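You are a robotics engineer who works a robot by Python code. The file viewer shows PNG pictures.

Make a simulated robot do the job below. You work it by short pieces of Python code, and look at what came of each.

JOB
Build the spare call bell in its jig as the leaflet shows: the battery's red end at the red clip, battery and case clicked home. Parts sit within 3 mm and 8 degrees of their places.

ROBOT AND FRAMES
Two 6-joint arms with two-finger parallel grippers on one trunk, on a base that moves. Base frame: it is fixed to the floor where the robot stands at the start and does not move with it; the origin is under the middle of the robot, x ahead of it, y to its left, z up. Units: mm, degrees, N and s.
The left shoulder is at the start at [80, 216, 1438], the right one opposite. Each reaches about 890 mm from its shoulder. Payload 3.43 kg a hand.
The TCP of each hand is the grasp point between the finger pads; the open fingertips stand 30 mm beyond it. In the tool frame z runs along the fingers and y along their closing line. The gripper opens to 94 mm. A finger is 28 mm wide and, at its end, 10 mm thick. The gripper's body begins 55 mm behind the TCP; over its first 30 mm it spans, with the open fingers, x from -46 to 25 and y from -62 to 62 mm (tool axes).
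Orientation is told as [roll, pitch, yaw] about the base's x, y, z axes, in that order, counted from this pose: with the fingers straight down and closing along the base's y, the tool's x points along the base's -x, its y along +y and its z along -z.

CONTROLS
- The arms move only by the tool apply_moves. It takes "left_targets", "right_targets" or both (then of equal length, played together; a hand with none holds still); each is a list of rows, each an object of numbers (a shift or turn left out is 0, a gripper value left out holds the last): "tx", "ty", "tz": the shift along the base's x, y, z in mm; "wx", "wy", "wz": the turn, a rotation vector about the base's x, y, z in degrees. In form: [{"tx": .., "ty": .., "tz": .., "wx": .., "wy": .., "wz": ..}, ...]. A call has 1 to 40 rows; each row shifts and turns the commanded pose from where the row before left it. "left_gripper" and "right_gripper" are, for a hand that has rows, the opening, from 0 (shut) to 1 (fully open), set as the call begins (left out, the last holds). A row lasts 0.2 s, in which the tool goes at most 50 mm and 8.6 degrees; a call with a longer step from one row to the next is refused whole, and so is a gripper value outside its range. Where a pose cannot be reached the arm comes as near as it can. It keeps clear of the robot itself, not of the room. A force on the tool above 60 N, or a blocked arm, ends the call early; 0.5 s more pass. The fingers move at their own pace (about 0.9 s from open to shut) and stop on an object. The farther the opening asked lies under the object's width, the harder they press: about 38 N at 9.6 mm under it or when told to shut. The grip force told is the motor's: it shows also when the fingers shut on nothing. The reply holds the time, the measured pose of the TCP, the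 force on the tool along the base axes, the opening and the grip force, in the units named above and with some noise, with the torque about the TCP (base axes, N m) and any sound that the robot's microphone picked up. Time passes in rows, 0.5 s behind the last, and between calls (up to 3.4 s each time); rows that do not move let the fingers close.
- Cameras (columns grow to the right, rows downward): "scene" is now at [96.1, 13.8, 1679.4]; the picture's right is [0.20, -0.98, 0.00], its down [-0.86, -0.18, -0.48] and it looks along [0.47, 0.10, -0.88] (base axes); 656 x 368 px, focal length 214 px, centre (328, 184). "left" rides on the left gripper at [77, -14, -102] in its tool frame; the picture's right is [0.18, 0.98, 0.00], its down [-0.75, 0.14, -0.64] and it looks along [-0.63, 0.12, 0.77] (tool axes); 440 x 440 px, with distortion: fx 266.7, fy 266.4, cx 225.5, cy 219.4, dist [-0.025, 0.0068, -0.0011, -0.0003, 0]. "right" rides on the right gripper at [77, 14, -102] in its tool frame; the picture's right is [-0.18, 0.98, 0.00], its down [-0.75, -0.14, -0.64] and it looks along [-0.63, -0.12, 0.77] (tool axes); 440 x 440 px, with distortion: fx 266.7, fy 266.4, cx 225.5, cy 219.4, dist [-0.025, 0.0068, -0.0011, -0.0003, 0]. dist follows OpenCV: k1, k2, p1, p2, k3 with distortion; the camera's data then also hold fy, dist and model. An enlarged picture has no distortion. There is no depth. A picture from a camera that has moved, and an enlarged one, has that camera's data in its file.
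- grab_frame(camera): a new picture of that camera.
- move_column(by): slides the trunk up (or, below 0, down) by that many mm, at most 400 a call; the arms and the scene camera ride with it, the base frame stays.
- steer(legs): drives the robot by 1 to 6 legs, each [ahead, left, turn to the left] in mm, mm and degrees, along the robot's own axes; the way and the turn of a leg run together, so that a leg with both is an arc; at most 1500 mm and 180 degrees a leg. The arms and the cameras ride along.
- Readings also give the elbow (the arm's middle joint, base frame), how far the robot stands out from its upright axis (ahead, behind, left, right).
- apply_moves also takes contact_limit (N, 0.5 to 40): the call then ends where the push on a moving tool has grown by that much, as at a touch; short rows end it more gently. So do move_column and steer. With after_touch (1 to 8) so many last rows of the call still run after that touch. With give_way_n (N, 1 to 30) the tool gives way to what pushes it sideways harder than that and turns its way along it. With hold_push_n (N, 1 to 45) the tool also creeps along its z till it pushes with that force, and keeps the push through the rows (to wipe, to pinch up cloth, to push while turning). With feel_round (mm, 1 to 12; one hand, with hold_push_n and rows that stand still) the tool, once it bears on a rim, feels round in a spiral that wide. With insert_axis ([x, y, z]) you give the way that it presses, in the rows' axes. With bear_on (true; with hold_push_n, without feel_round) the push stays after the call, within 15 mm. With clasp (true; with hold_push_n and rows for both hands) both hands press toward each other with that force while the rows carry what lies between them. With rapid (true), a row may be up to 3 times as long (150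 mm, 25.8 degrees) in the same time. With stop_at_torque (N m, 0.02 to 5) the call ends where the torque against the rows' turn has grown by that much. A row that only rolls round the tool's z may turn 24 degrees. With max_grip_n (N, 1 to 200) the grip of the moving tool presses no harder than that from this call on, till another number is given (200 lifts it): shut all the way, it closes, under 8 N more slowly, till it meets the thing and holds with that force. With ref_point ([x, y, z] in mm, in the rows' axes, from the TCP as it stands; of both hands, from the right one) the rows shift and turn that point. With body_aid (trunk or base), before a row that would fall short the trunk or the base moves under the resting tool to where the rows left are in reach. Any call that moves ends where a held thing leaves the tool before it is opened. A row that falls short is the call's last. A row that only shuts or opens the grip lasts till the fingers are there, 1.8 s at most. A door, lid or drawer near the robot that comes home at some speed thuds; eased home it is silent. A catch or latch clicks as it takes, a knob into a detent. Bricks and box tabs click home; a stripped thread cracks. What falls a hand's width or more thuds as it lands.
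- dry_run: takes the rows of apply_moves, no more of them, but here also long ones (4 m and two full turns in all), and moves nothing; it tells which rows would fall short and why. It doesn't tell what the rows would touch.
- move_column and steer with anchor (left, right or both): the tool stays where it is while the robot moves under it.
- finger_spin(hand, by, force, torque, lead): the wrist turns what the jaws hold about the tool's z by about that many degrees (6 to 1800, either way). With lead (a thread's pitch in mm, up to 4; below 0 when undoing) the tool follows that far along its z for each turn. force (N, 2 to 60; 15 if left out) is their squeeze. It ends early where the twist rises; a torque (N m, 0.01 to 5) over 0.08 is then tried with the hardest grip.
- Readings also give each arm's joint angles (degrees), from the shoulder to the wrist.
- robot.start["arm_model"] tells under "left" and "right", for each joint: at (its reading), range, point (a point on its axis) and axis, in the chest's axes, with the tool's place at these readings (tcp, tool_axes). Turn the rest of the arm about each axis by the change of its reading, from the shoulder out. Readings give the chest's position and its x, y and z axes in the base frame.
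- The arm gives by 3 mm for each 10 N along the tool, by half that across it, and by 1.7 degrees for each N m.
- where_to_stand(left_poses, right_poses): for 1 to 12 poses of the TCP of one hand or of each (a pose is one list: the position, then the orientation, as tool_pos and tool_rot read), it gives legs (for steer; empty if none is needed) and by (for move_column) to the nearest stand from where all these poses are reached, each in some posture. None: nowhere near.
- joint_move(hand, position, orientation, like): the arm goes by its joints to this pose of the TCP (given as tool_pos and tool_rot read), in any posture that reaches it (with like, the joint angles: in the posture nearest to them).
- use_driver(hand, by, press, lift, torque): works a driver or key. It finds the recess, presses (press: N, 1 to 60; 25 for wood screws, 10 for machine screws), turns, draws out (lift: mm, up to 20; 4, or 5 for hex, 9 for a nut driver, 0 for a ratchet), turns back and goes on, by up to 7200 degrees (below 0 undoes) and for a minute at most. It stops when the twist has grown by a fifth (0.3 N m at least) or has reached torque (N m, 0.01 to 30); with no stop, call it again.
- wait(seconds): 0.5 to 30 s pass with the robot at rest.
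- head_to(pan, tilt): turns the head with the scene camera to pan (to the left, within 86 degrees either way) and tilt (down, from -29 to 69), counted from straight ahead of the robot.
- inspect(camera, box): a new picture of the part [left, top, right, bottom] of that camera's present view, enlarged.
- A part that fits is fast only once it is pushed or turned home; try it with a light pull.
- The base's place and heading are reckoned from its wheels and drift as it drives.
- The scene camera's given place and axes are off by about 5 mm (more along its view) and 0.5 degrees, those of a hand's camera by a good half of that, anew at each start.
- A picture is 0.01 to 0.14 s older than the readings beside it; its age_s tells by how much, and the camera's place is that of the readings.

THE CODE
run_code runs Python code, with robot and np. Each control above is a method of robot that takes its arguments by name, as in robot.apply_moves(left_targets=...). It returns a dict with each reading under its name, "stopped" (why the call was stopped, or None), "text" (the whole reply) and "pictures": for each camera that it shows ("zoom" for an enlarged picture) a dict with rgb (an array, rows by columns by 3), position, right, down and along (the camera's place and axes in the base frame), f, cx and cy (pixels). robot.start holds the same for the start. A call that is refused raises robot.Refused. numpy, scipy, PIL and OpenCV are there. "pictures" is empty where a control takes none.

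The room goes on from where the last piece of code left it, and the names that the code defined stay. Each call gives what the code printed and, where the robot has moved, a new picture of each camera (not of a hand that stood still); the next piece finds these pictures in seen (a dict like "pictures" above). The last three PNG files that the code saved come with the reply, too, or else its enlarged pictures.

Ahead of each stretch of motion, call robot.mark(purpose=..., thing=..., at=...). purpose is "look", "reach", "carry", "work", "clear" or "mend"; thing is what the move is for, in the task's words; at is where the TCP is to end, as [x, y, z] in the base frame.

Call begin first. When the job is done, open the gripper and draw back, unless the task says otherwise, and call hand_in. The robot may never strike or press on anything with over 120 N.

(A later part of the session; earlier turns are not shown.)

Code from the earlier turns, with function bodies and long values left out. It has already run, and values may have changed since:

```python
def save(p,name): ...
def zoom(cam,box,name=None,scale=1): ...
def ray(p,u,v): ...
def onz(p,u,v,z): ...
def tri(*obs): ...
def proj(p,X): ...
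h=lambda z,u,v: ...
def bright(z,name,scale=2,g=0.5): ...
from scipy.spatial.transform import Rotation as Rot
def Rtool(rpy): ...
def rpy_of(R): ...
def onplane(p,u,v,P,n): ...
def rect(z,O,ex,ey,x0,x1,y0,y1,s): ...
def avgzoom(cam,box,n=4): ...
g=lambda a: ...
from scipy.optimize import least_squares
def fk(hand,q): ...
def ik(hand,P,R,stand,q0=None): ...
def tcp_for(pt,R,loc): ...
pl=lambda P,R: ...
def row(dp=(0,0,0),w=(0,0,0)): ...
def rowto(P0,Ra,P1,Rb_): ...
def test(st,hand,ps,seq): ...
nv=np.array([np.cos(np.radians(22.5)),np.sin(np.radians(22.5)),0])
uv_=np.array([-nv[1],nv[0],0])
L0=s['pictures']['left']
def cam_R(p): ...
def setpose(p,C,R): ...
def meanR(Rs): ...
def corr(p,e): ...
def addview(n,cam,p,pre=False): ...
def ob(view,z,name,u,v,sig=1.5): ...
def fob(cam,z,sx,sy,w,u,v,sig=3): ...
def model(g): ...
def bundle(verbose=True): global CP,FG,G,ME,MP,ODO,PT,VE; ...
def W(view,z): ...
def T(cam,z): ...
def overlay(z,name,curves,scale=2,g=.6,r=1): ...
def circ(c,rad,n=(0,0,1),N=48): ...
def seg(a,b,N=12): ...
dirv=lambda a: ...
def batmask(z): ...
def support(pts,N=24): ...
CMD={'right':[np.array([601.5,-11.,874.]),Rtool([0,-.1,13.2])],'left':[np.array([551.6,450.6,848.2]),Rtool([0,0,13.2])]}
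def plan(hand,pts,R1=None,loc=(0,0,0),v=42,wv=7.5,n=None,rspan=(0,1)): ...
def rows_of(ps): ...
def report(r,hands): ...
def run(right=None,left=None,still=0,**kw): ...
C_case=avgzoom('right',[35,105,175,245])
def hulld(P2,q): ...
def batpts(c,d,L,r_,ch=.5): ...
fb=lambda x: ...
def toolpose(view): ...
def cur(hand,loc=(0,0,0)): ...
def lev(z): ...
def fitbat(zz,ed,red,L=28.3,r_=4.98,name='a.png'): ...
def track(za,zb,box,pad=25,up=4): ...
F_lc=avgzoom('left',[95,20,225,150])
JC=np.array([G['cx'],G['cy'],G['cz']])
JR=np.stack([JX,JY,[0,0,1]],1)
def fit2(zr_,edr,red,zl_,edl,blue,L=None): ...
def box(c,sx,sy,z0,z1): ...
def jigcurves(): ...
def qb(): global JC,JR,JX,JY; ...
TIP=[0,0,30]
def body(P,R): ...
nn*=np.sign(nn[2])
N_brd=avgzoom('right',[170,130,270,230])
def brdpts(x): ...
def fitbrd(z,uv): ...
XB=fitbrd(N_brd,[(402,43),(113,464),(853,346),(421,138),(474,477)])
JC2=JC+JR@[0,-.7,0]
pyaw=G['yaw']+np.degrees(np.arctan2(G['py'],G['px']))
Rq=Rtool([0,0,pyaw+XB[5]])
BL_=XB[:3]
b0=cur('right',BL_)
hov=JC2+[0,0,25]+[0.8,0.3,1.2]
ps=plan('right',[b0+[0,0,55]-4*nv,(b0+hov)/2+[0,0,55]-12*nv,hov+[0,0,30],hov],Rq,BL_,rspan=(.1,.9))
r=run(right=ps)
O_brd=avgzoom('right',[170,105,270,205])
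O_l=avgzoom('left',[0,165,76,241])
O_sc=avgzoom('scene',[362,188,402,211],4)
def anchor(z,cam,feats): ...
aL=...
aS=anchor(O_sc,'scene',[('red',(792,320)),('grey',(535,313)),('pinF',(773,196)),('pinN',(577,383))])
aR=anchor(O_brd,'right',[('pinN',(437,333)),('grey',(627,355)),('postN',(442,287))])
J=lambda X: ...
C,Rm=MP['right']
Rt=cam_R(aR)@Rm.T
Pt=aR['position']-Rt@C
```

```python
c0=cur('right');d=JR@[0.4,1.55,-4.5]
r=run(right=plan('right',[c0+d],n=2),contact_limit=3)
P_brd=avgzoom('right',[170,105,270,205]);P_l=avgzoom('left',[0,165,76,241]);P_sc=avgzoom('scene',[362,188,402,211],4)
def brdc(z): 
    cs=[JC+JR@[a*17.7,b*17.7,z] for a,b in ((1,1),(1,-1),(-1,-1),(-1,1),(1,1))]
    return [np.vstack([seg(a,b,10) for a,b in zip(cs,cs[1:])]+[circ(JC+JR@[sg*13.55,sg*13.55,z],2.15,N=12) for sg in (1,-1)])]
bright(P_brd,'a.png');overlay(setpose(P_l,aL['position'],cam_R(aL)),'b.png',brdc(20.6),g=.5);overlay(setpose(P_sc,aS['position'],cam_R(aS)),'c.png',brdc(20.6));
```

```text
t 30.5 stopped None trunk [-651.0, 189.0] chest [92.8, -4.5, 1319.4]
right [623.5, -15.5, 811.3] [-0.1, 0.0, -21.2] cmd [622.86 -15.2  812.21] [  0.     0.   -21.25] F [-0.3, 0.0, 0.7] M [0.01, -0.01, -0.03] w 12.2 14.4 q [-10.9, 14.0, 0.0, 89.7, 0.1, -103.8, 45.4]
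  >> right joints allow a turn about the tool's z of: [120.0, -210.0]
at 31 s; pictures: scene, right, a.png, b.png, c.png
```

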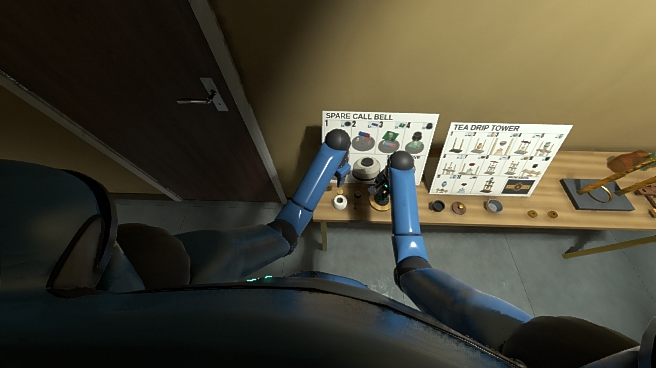

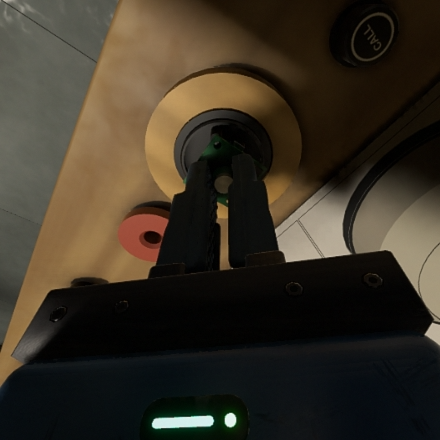

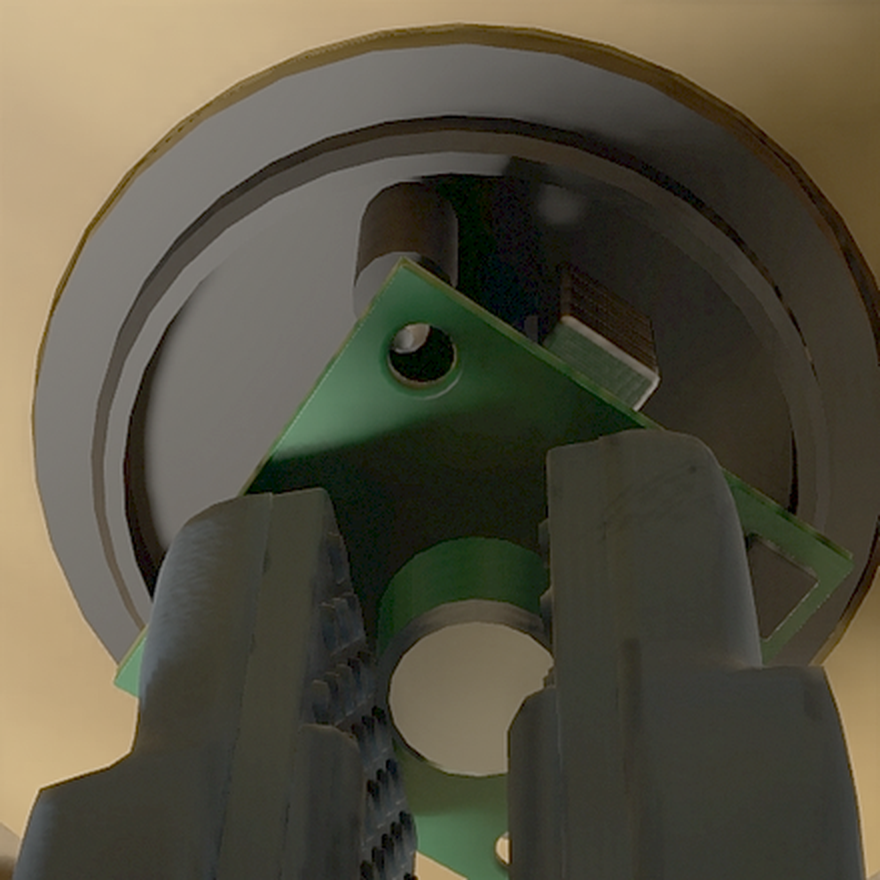

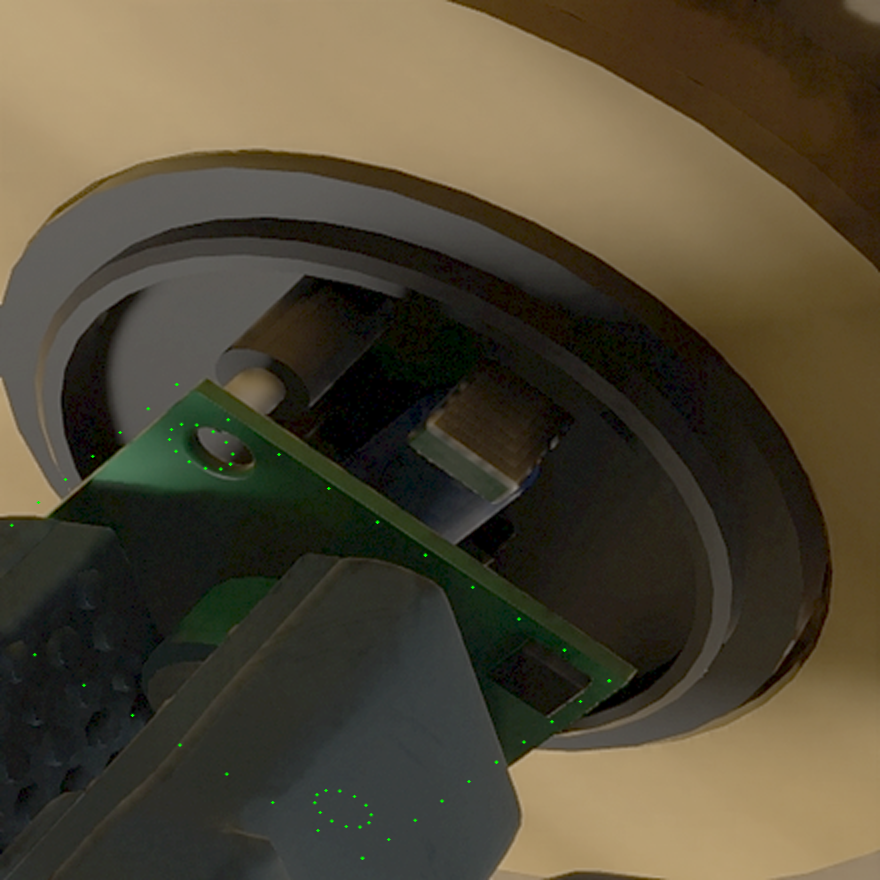

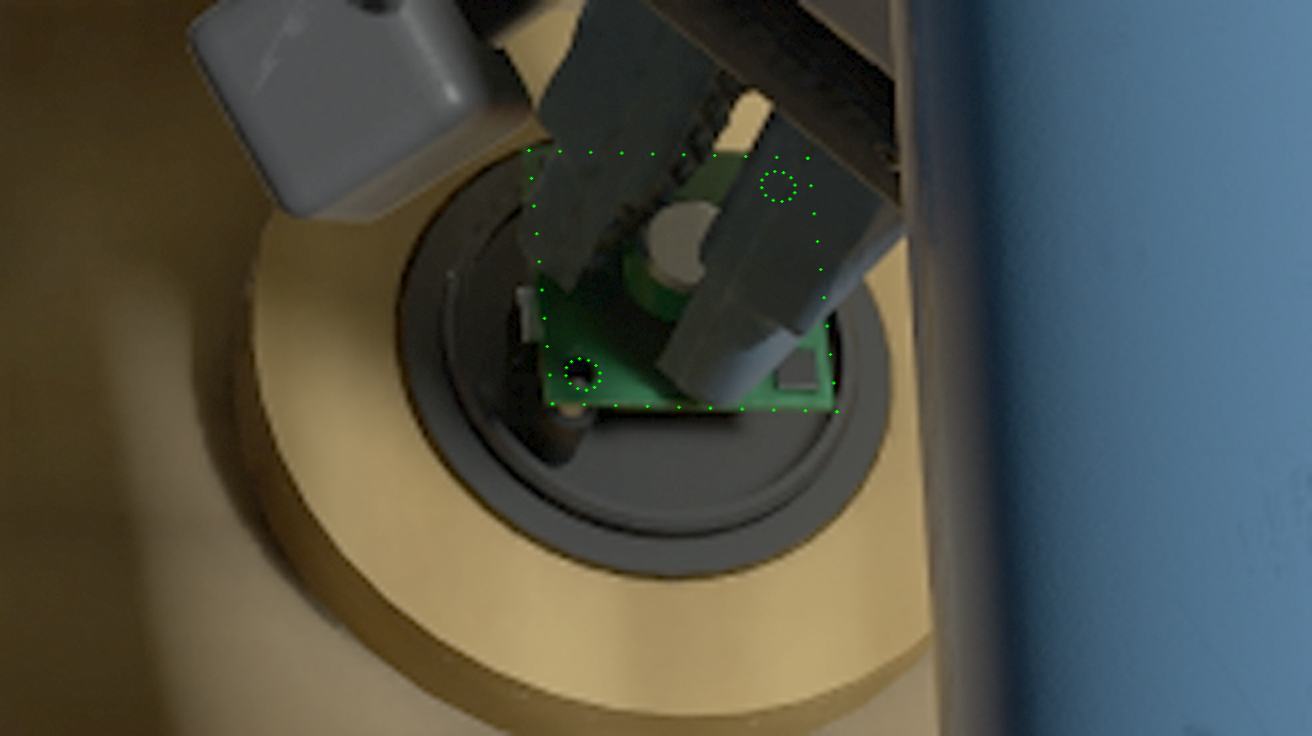

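```python
aR=anchor(P_brd,'right',[('pinN',(404,343)),('postN',(406,295))])
for nm,o in dict(hole=[h(aR,422,360),h(aL,220,451),h(aS,578,370)],c0=[h(aR,403,264),h(aL,197,387),h(aS,546,405)],c1=[h(aR,853,563),h(aL,627,681),h(aS,520,147)],c2=[h(aR,114,684),h(aS,835,408)]).items():
    X,e=tri(*o);print(nm,J(X),np.round(e,2))
Rt=cam_R(aR)@Rm.T;Pt=aR['position']-Rt@C
print(J(Pt+Rt@XB[:3]),rpy_of(Rt))
```

```text
right [ 0.04 -0.    0.5  -0.03  0.    0.  ] 3.13
hole [-13.92 -12.57  20.16] [0.15 0.1  0.22]
c0 [-18.09 -16.92  19.72] [0.29 0.36 0.59]
c1 [-18.54  18.38  20.22] [0.2  0.22 0.15]
c2 [ 18.16 -16.22  18.52] [0.07 0.07]
[-0.11  1.21 19.36] [  0.     0.04 -21.27]
at 31 s; pictures: none, as the robot has not moved
```

```python
c0=cur('right');d=JR@[0.15,-0.55,0]
ps=[(c0,Rq)]+[(c0+d+[0,0,-dz],Rq) for dz in (.8,2.5,4.5,6,7.2)]
r=run(right=ps,contact_limit=3)
Q_brd=avgzoom('right',[170,105,270,205]);Q_l=avgzoom('left',[0,165,76,241])
bright(Q_brd,'a.png');overlay(setpose(Q_l,aL['position'],cam_R(aL)),'b.png',brdc(13.6),g=.5);
```

```text
t 31.7 stopped None trunk [-651.0, 189.0] chest [92.7, -4.5, 1319.4]
right [622.6, -16.2, 804.7] [-0.1, 0.1, -21.2] cmd [622.41 -15.55 805.01] [  0.     0.   -21.25] F [-0.1, -0.8, 3.2] M [0.0, -0.01, -0.01] w 12.3 13.9 q [-10.9, 13.9, 0.0, 88.8, 0.1, -102.8, 45.4]
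  >> right joints allow a turn about the tool's z of: [120.0, -210.0]
at 32 s; pictures: scene, right, a.png, b.png
```

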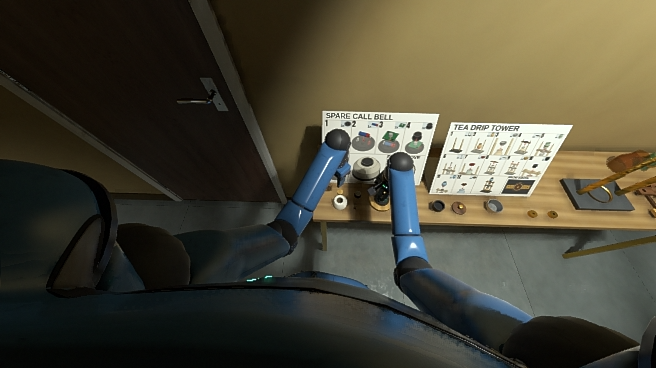

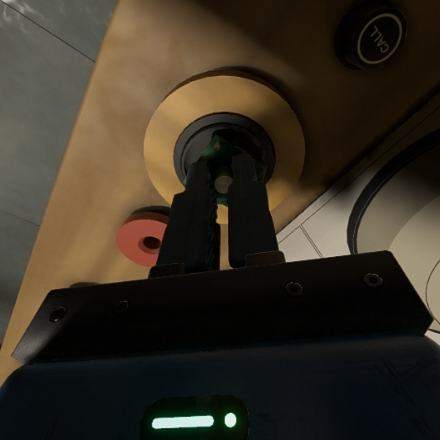

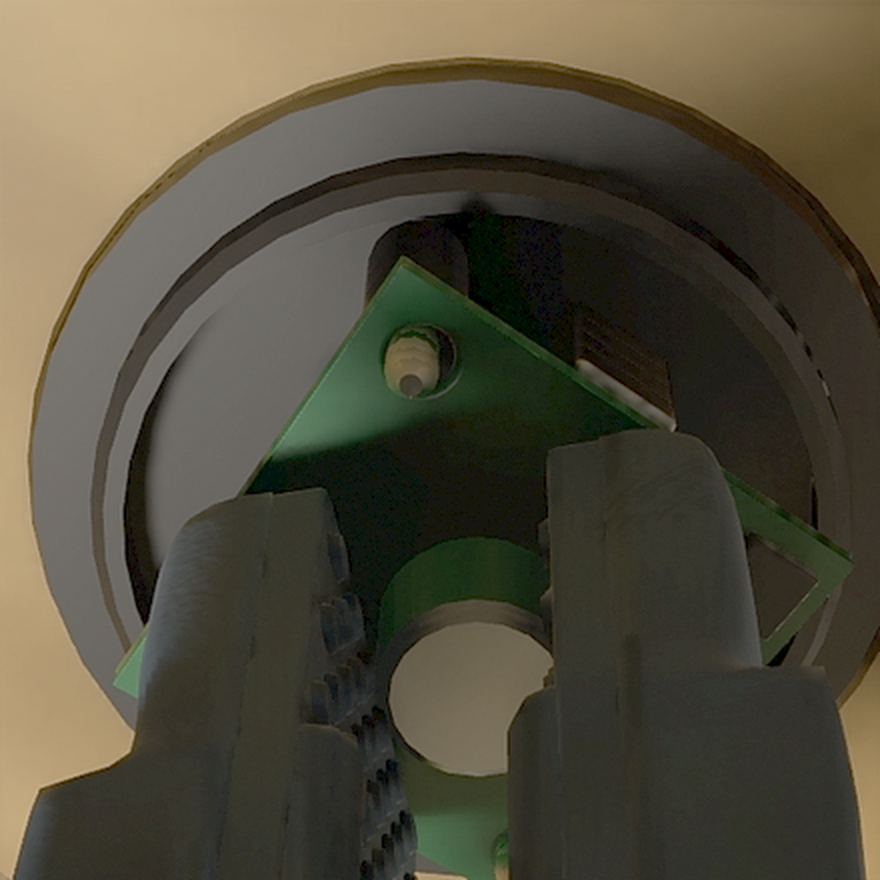

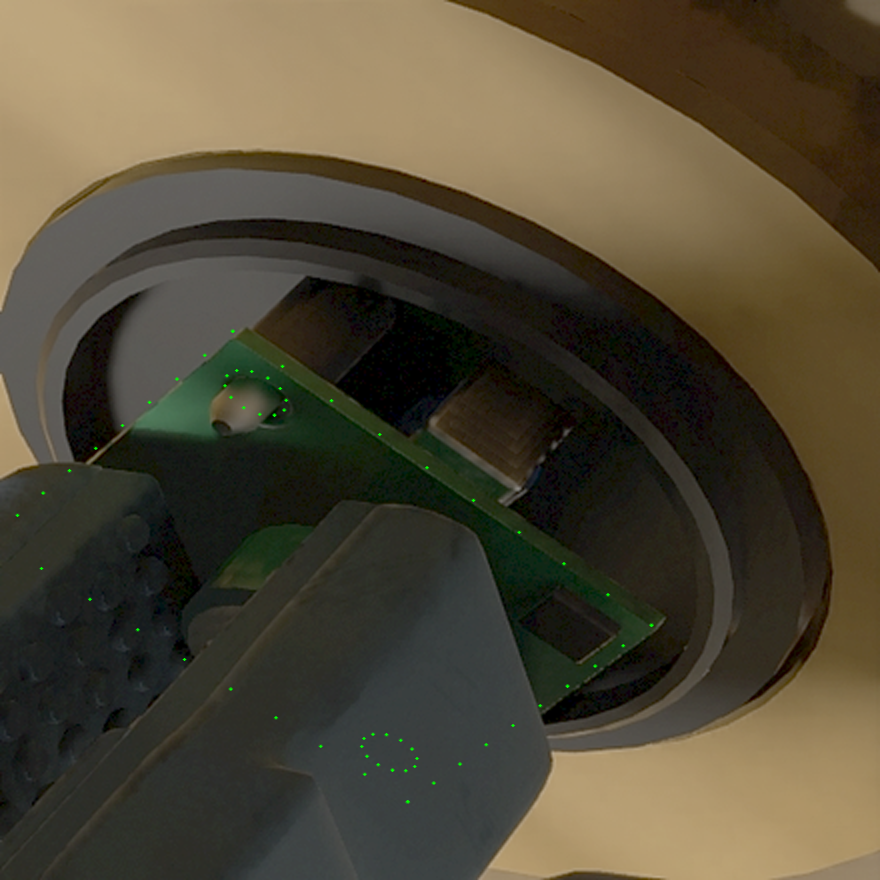

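```python
rest=np.array([600,-208,842.])
robot.mark(purpose='clear',thing='circuit board',at=[float(x) for x in rest])
r=run(right=[CMD['right'],CMD['right']],right_gripper=0.25)
c0=cur('right')
psR=plan('right',[c0+[0,0,35],c0+[0,0,48],rest+[0,0,5],rest],Rtool([0,0,36]),rspan=(.25,1))
n=len(psR)-1
BT=PT['btn'].copy();print(BT,toolpose('LF')[0],CMD['left'][0],rpy_of(toolpose('LF')[1]))
l0=cur('left');offL=CMD['left'][0]-toolpose('LF')[0]
hov=BT+[0,0,30+12]+offL
psL=plan('left',[l0,l0,hov+[0,0,45],hov],n=n)
for a,b in zip(psR,psL): print(a[0].round(),b[0].round())
print(robot.dry_run(right_targets=rows_of(psR),left_targets=rows_of(psL))['text'])
P,R=psR[-1];print(proj(setpose(L0,P+R@C,R@Rm),JC+[0,0,15]))
```

```text
t 32.7 stopped None trunk [-651.0, 189.0] chest [92.9, -4.5, 1319.3]
right [621.3, -14.4, 804.7] [-0.1, 0.1, -21.2] cmd [622.41 -15.55 805.01] [  0.     0.   -21.25] F [-1.1, -0.3, 0.1] M [-0.04, 0.0, -0.02] w 23.3 0.0 q [-10.9, 13.8, 0.0, 88.6, 0.1, -102.5, 45.4]
  >> left_mean force: [-0.1, 0.18, -0.01]
  >> right_mean force: [-0.09, -0.28, 1.14]
  >> right joints allow a turn about the tool's z of: [120.0, -210.0]
[603.52  81.53 756.54] [579.55 176.83 859.46] [580. 178. 860.] [  0.08  -0.06 -21.79]
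[622. -16. 805.] [580. 178. 860.]
[622. -16. 810.] [580. 178. 860.]
[622. -16. 816.] [580. 178. 860.]
[622. -18. 823.] [580. 177. 860.]
[622. -23. 830.] [581. 174. 859.]
[620. -34. 837.] [582. 169. 858.]
[618. -51. 841.] [584. 160. 856.]
[615. -76. 845.] [587. 148. 852.]
[ 612. -105.  846.] [591. 134. 847.]
[ 608. -136.  847.] [595. 118. 840.]
[ 605. -164.  846.] [599. 104. 832.]
[ 603. -186.  845.] [601.  93. 823.]
[ 601. -200.  844.] [603.  86. 813.]
[ 600. -207.  843.] [604.  83. 805.]
[ 600. -208.  842.] [604.  83. 799.]
every row is in reach
[[400.17 250.87]]
at 33 s; pictures: scene, right
```

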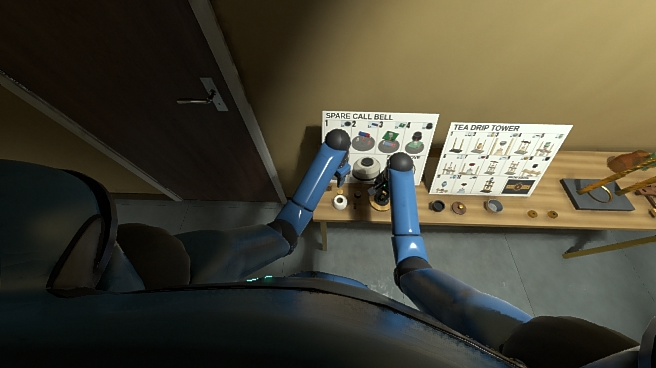

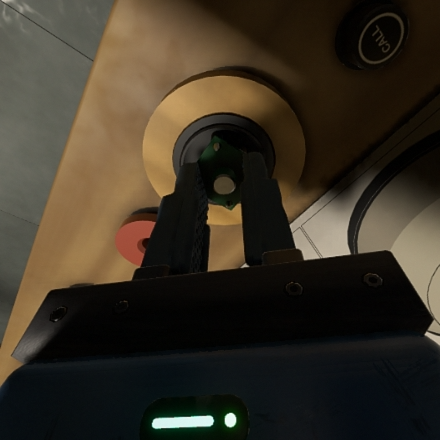

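```python
rest=np.array([600,-200,845.]);Rr=Rtool([0,-15,44])
psR=plan('right',[c0+[0,0,35],c0+[0,0,48],rest+[0,0,3],rest],Rr,rspan=(.22,1))
n=len(psR)-1;psL=plan('left',[l0,l0,hov+[0,0,45],hov],n=n)
P,R=psR[-1];print(n,proj(setpose(L0,P+R@C,R@Rm),[JC,JC+[0,0,40]]))
Rl=CMD['left'][1]
ext=[psL[-1]]+[(np.array(p,float),Rl) for p in ([604,83,774],[610,50,850],[621,-15,850],[621,-15,790],[621,-15,850],[538,137,850],[538,137,773])]
print(robot.dry_run(right_targets=rows_of(psR)+[row()]*(len(ext)-1),left_targets=rows_of(psL)+rows_of(ext))['text'])
```

```text
16 [[354.23 208.84]
 [367.34 241.2 ]]
every row is in reach
at 33 s; pictures: scene
```

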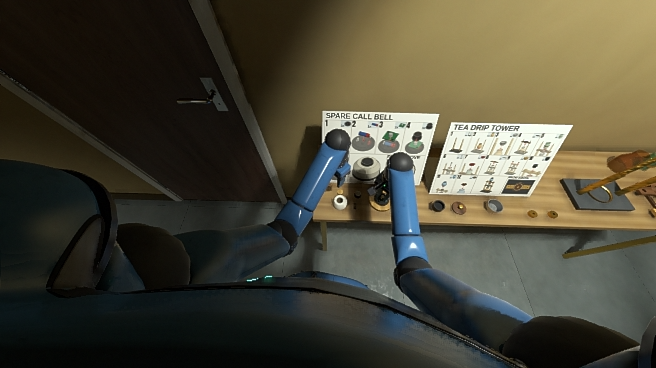

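```python
Rr=Rtool([0,-20,42])
psR=plan('right',[c0+[0,0,35],c0+[0,0,48],rest+[0,0,3],rest],Rr,rspan=(.22,1))
n=len(psR)-1;psL=plan('left',[l0,l0,hov+[0,0,45],hov],n=n)
robot.mark(purpose='reach',thing='button',at=[float(hov[0]),float(hov[1]),774.])
r=run(right=psR,left=psL);rS=r
S_btn=avgzoom('left',[170,120,280,230]);bright(S_btn,'a.png')
S_r=avgzoom('right',[315,155,405,245]);bright(S_r,'b.png')
S_sc=avgzoom('scene',[362,188,402,211],4);bright(S_sc,'c.png',2,.6)
```

```text
t 36.1 stopped None trunk [-651.0, 189.0] chest [92.9, -4.6, 1319.4]
right [599.3, -200.3, 844.1] [-0.1, -19.9, 42.2] cmd [ 600. -200.  845.] [  0. -20.  42.] F [1.1, 0.7, 0.0] M [0.01, 0.01, -0.04] w 23.3 0.0 q [22.1, -2.4, 0.0, 113.8, 15.3, -98.2, -47.0]
left [603.9, 80.6, 798.8] [0.1, 0.0, -21.8] cmd [603.97  82.7  799.08] [  0.   0. -22.] F [-0.9, -0.2, -0.5] M [0.03, 0.0, 0.02] w 42.8 0.1 q [-29.8, 24.4, 0.0, 72.3, -0.1, -96.5, -5.3]
  >> left joints allow a turn about the tool's z of: [160.0, -170.0]
  >> right joints allow a turn about the tool's z of: [220.0, -120.0]
at 36 s; pictures: scene, right, left, a.png, b.png, c.png
```

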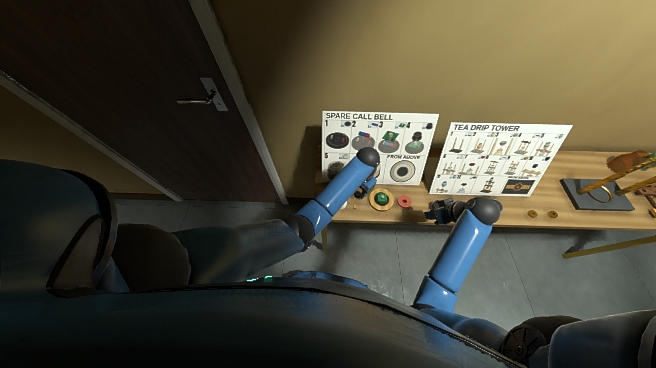

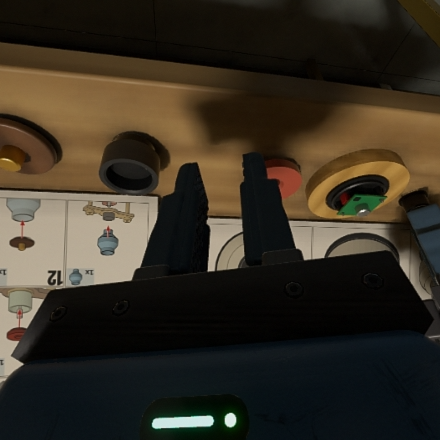

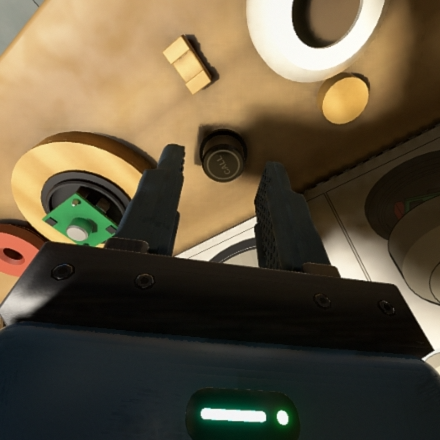

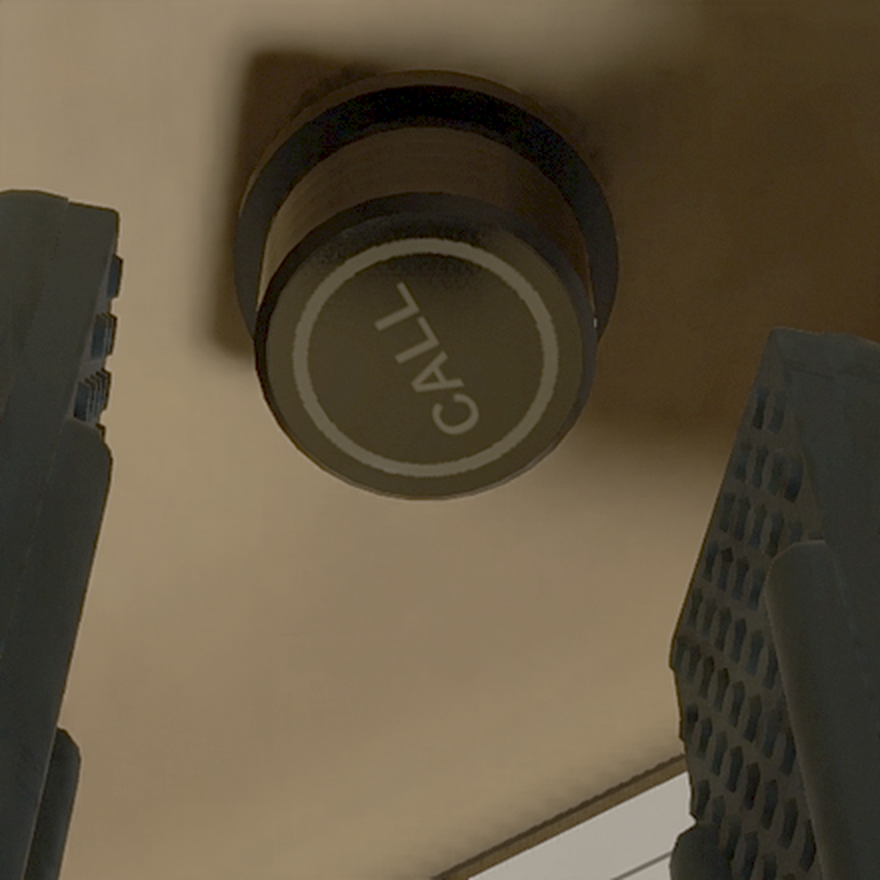

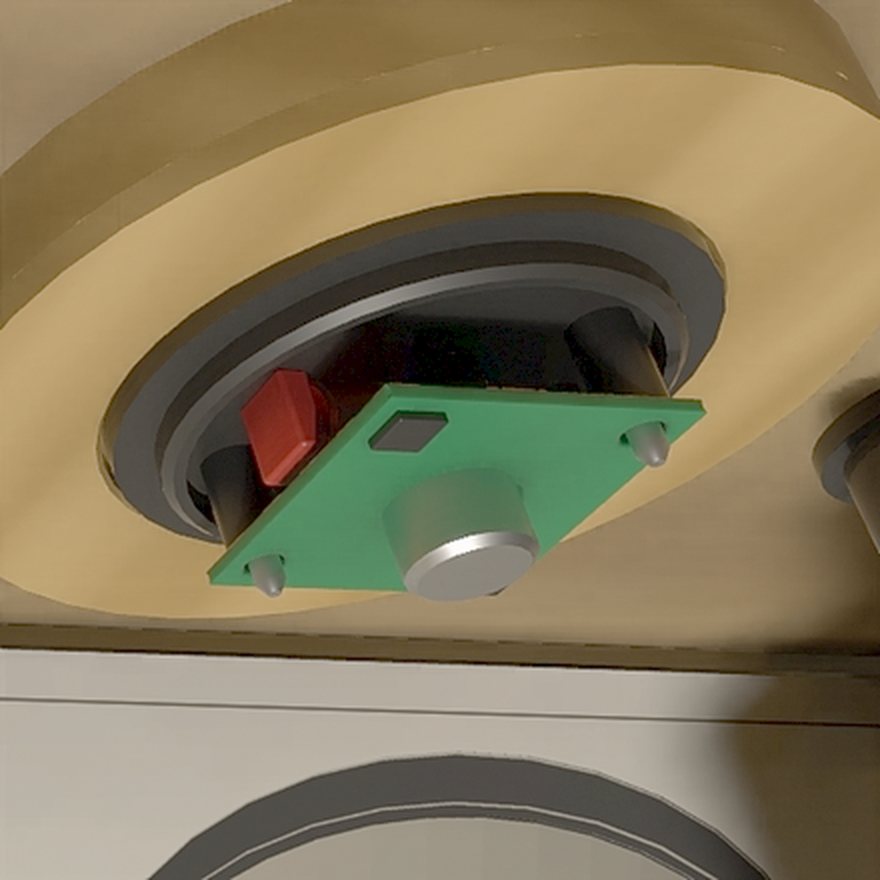

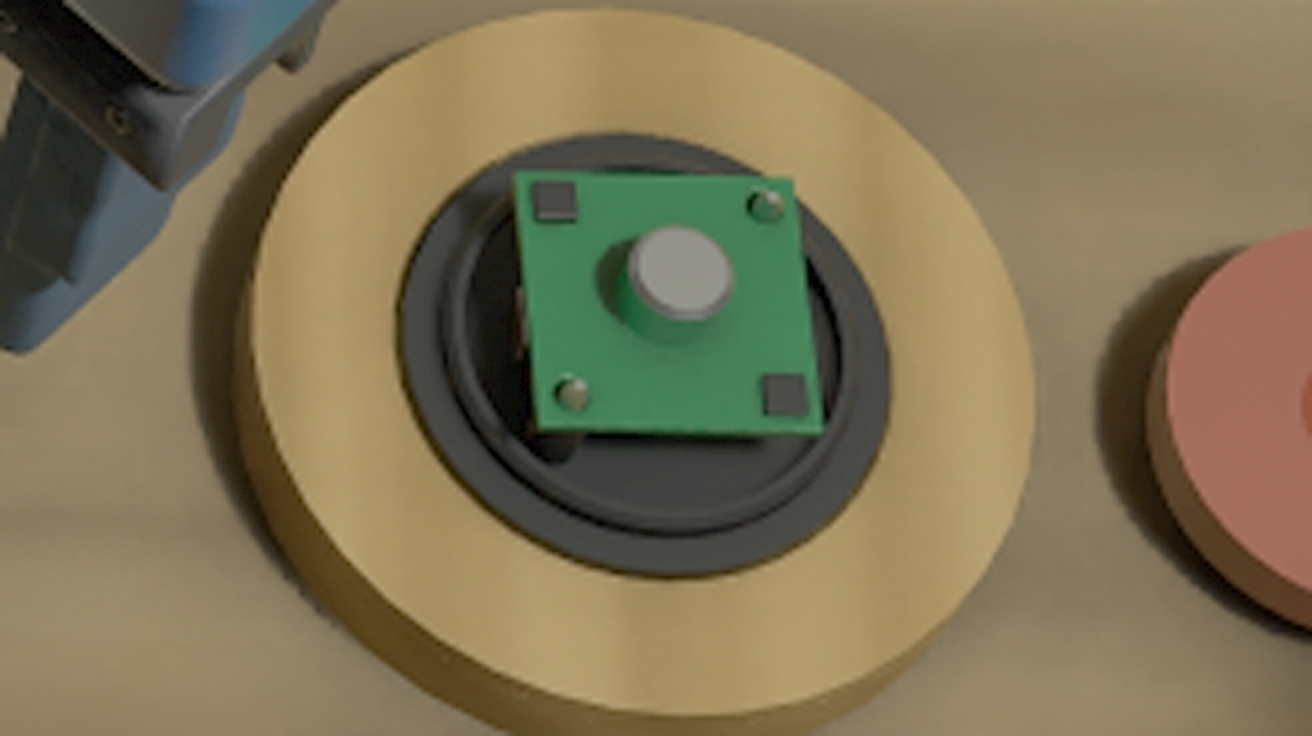

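```python
S_lj=avgzoom('left',[35,165,125,255]);bright(S_lj,'a.png')
S_lc=avgzoom('left',[245,0,385,140]);bright(S_lc,'b.png',2,.8)
```

```text
at 36 s; pictures: a.png, b.png
```

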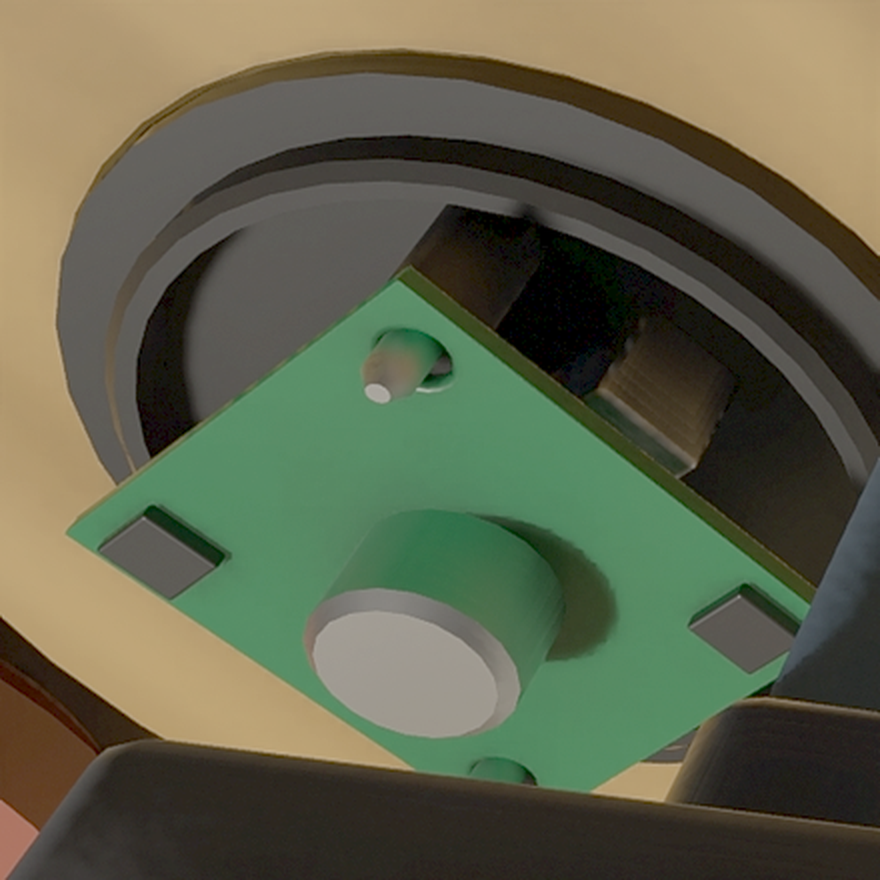

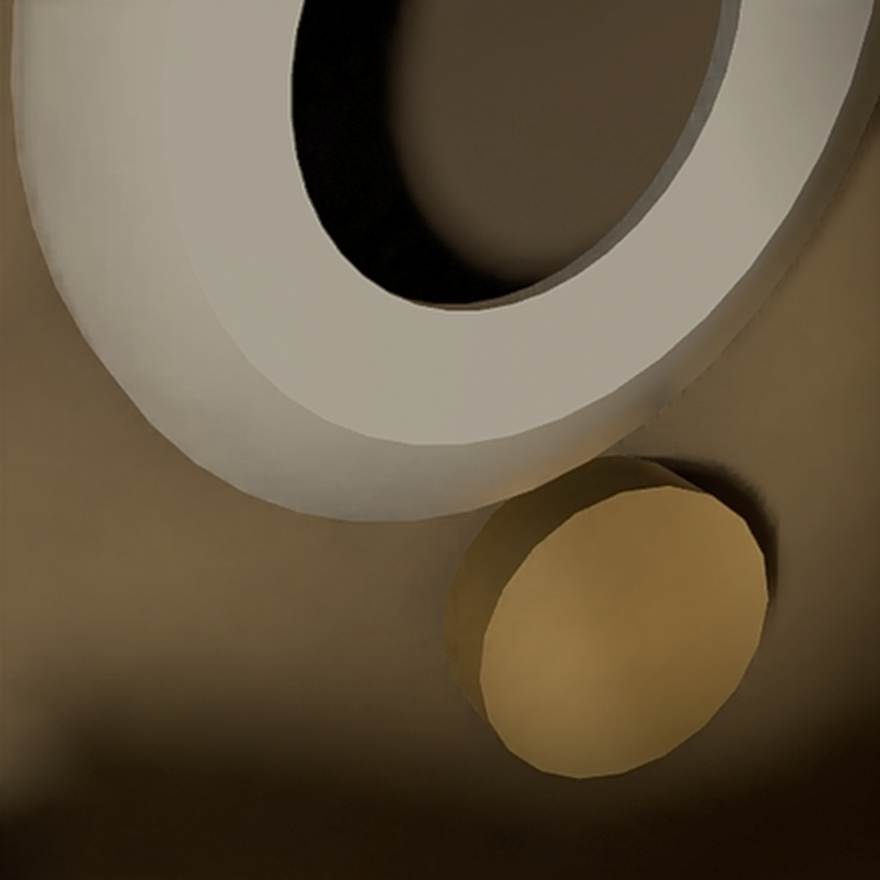

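```python
addview('LS','left',S_btn);addview('RS','right',S_r)
ob('LS',S_btn,'btn',425.5,362,2);ob('LS',S_lc,'cyl',623,637,3)
for k,a,b,c in (('sw2',(406,675),(470,572),(681.5,271)),('pinN2',(377,392),(657,463),(577,383)),('pinF2',None,(275,594),(773,196)),('b0',(398,278),(706,411),(536,428)),('b2',(67,534),(392,394),(824,432)),('b3',None,(212,584),(793,179))):
    if a: ob('LS',S_lj,k,*a,2)
    ob('RS',S_r,k,*b,1.5);ob('SC',S_sc,k,*c,2.5)
qb()
for k in ('btn','sw2','pinN2','pinF2','case','cyl'): print(k,PT[k],J(PT[k]))
P,R=toolpose('LS');print(P,rpy_of(R),'btn-tip',PT['btn']-(P+R@TIP),'cmd off',CMD['left'][0]-P)
def btnpts(c,H=17.5,r1=12.7,r2=15.2): c=np.array(c);return [np.vstack([circ(c-[0,0,1],r1),circ(c-[0,0,H],r2),circ(c-[0,0,H-2],r2),circ(c,9.2)])]
overlay(W('LS',S_btn),'a.png',btnpts(PT['btn']),g=.5)
def casepts(c,H=29,R_=31,h1=19,r2=22,r3=13.7,N=72): c=np.array(c);return [np.vstack([circ(c,r2,N=N),circ(c,r3,N=N),circ(c-[0,0,H],R_,N=N),circ(c-[0,0,H-h1],R_,N=N)])]
overlay(W('RC',C_case),'b.png',btnpts(PT['btn'])+casepts(PT['case']),g=.5);overlay(W('LF',F_lc),'c.png',casepts(PT['case']),g=.8);
```

```text
cost 65.68607620201242 119 15
{'cx': (621.57, 0.45), 'cy': (-15.71, 0.45), 'cz': (757.14, 0.64), 'yaw': (-66.87, 0.19), 'px': (13.49, 0.07), 'py': (13.58, 0.06), 'hpin': (17.77, 0.24), 'hpost': (12.0, 0.23), 'xc': (16.3, 0.07), 'hc': (10.02, 0.24), 'yg': (6.71, 0.05), 'hg': (4.44, 0.24)}
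btn [603.96  81.26 756.91] [-96.09  21.89  -0.23]
sw2 [621.27 -15.44 779.79] [-0.37 -0.18 22.65]
pinN2 [602.98  -8.66 775.08] [-13.78 -14.33  17.95]
pinF2 [638.47 -22.83 775.29] [13.19 12.74 18.15]
case [537.83 136.1  767.99] [-172.5   -17.38   10.85]
cyl [582.06 152.48 751.11] [-170.19   29.73   -6.03]
[603.99  80.69 798.82] [ -0.03  -0.03 -21.9 ] btn-tip [ -0.04   0.59 -11.91] cmd off [-0.02  2.01  0.26]
at 36 s; pictures: a.png, b.png, c.png
```

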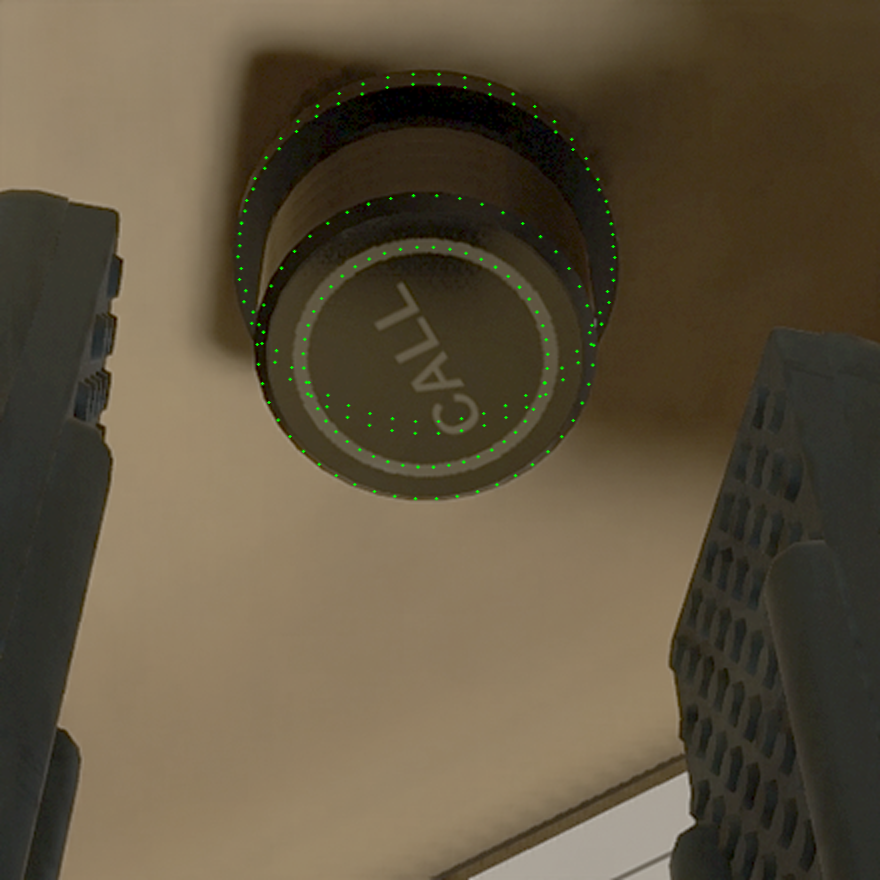

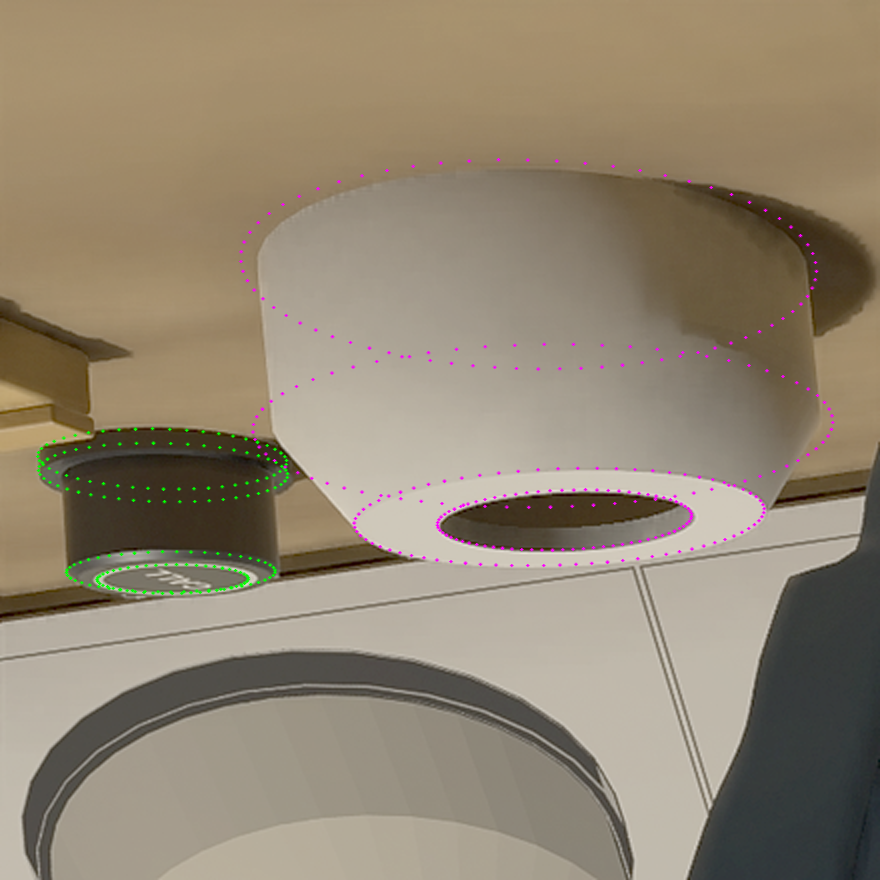

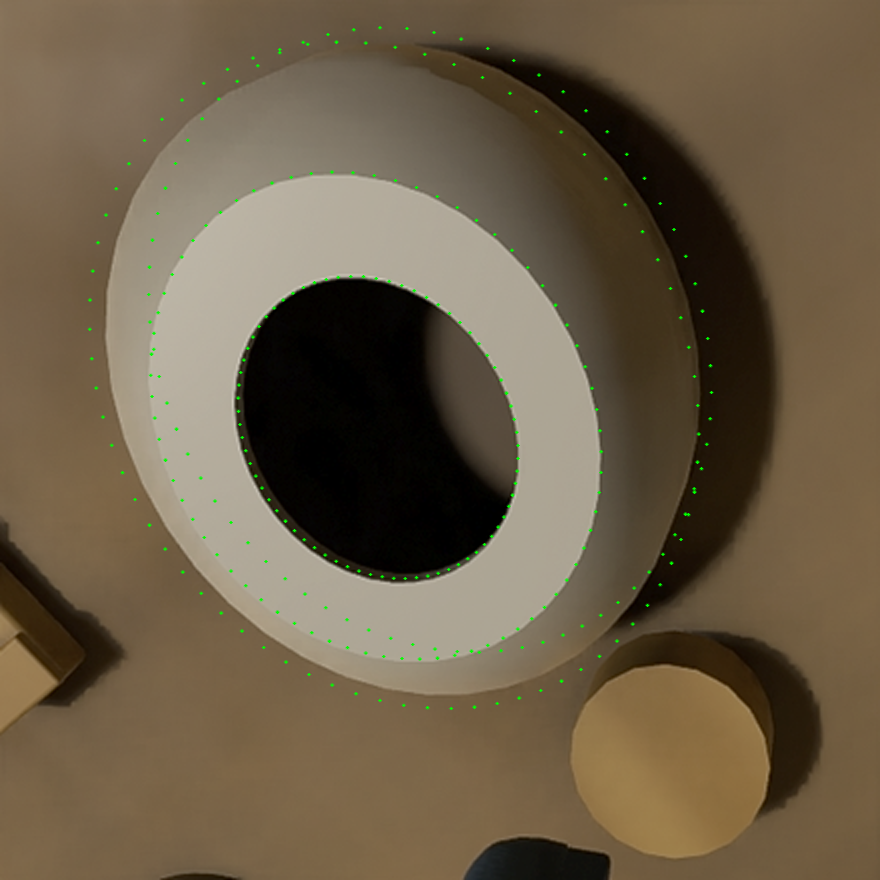

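```python
z=W('LS',S_btn);a=onz(*h(z,459,390),757);b=onz(*h(z,402,284),757);txt=np.degrees(np.arctan2(*(b-a)[1::-1]));print('text dir',txt,'turn',G['yaw']-txt)
l0=cur('left')
r=run(left=plan('left',[l0+[0,.3,-23.8]],n=4),contact_limit=5)
if not r['stopped']:
    r=run(left=[CMD['left'],CMD['left']],left_gripper=0,max_grip_n=15)
T_btn=avgzoom('left',[170,120,280,230]);bright(T_btn,'a.png')
```

```text
text dir -165.28006096888163 turn 98.40936608253578
t 37.6 stopped None trunk [-651.0, 189.0] chest [92.8, -4.5, 1319.4]
left [603.6, 81.3, 775.6] [0.1, 0.0, -21.8] cmd [603.97  83.   775.28] [  0.   0. -22.] F [0.9, -0.7, 0.3] M [0.03, -0.02, -0.02] w 42.8 0.1 q [-29.8, 24.5, 0.0, 67.7, -0.1, -92.0, -5.3]
  >> left joints allow a turn about the tool's z of: [160.0, -170.0]
t 39.3 stopped None trunk [-651.0, 189.0] chest [92.8, -4.6, 1319.4]
left [604.1, 81.3, 775.1] [0.0, 0.1, -21.8] cmd [603.97  83.   775.28] [  0.   0. -22.] F [-0.2, 0.9, -0.4] M [0.0, 0.01, 0.02] w 24.5 13.1 q [-29.8, 24.7, 0.0, 67.3, 0.0, -92.0, -5.3]
  >> left_mean force: [-0.03, 0.15, 0.17]
  >> right_mean force: [0.07, 0.06, -0.11]
  >> left joints allow a turn about the tool's z of: [160.0, -170.0]
at 39 s; pictures: scene, left, a.png
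```

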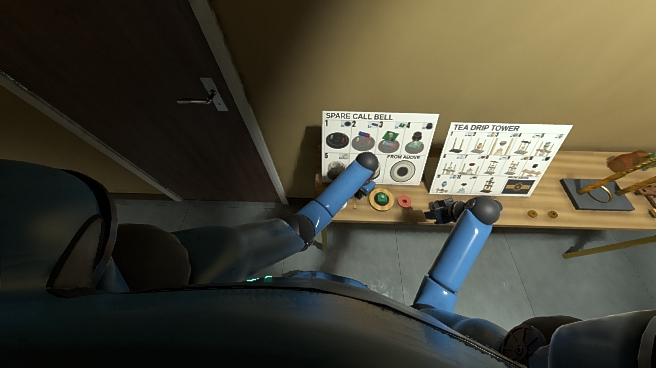

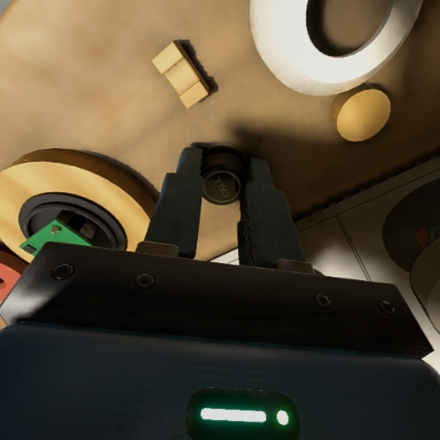

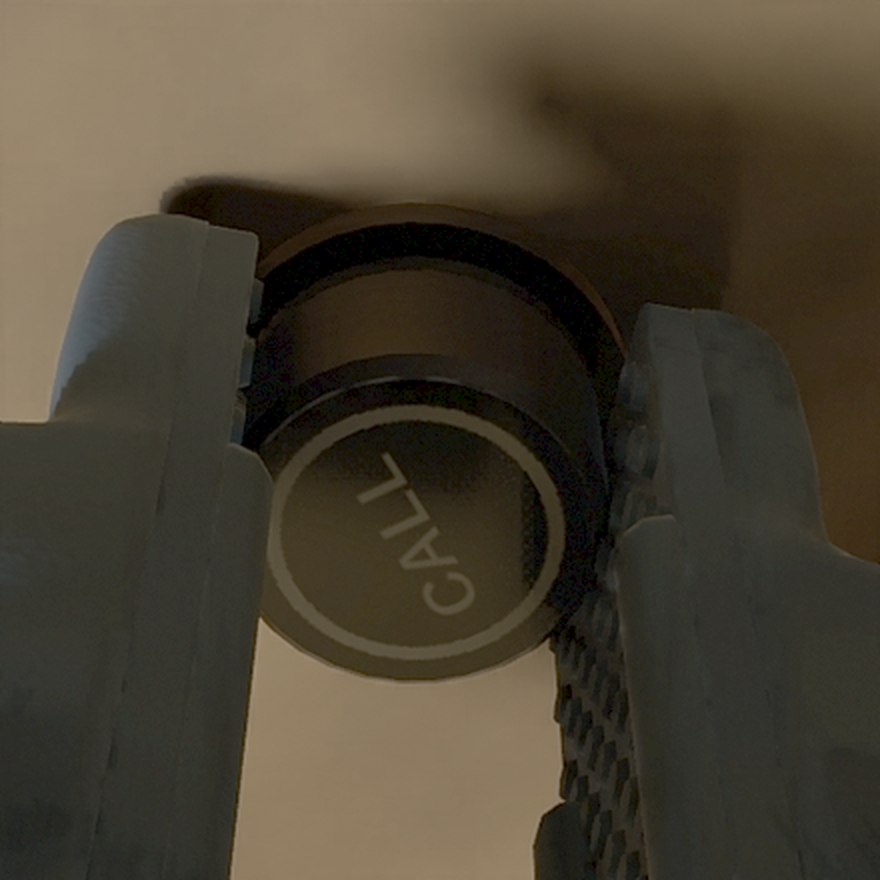

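```python
zt=T('left',T_btn);BT_=onz(*h(zt,416,538),18.0);print('button top in tool',BT_)
BB=BT_+[0,0,17.5]
Rl2=Rtool([0,0,76]);offL=np.array([0,1.8,.2])
b0=cur('left',BB);hov=PT['sw2']+[0,0,4]+offL
ps=plan('left',[b0+[0,0,70],(b0+hov)/2+[0,0,55],hov+[0,0,28],hov],Rl2,BB,rspan=(.04,.92),wv=8.3)
print(len(ps),np.array([P+R@BB for P,R in ps]).round())
print(robot.dry_run(left_targets=rows_of(ps)+[row([0,0,-14])])['text'])
```

```text
button top in tool [-0.11  0.08 18.  ]
19 [[604.  83. 740.]
 [604.  83. 747.]
 [604.  82. 756.]
 [605.  80. 766.]
 [605.  76. 776.]
 [606.  71. 785.]
 [607.  64. 793.]
 [609.  55. 800.]
 [611.  45. 804.]
 [613.  35. 807.]
 [615.  24. 808.]
 [616.  14. 807.]
 [618.   5. 805.]
 [619.  -2. 802.]
 [620.  -7. 798.]
 [621. -11. 794.]
 [621. -13. 790.]
 [621. -13. 787.]
 [621. -14. 784.]]
every row is in reach
at 39 s; pictures: scene
```

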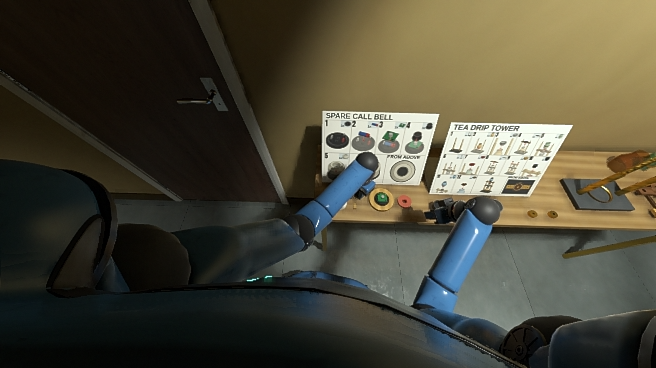

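```python
robot.mark(purpose='carry',thing='button',at=[float(x) for x in ps[-1][0]-[0,0,10]])
r=run(left=ps);rU=r
U_l=avgzoom('left',[160,100,290,230]);bright(U_l,'a.png')
U_r=avgzoom('right',[315,155,405,245]);overlay(W('RS',U_r),'b.png',btnpts(PT['sw2']+[0,0,21.5])+[circ(PT['sw2'],5.6,N=24)],g=.5)
U_sc=avgzoom('scene',[362,188,402,211],4);overlay(W('SC',U_sc),'c.png',btnpts(PT['sw2']+[0,0,21.5]));
```

```text
t 43.2 stopped None trunk [-651.0, 189.0] chest [92.8, -4.6, 1319.4]
left [621.6, -15.6, 820.2] [0.1, -0.2, 76.3] cmd [621.31 -13.76 819.49] [ 0.  0. 76.] F [0.0, 0.0, -0.6] M [0.02, -0.03, -0.02] w 24.5 13.3 q [-38.9, 34.4, 0.0, 59.2, 0.0, -93.7, 101.9]
  >> left joints allow a turn about the tool's z of: [270.0, -70.0]
at 43 s; pictures: scene, left, a.png, b.png, c.png
```

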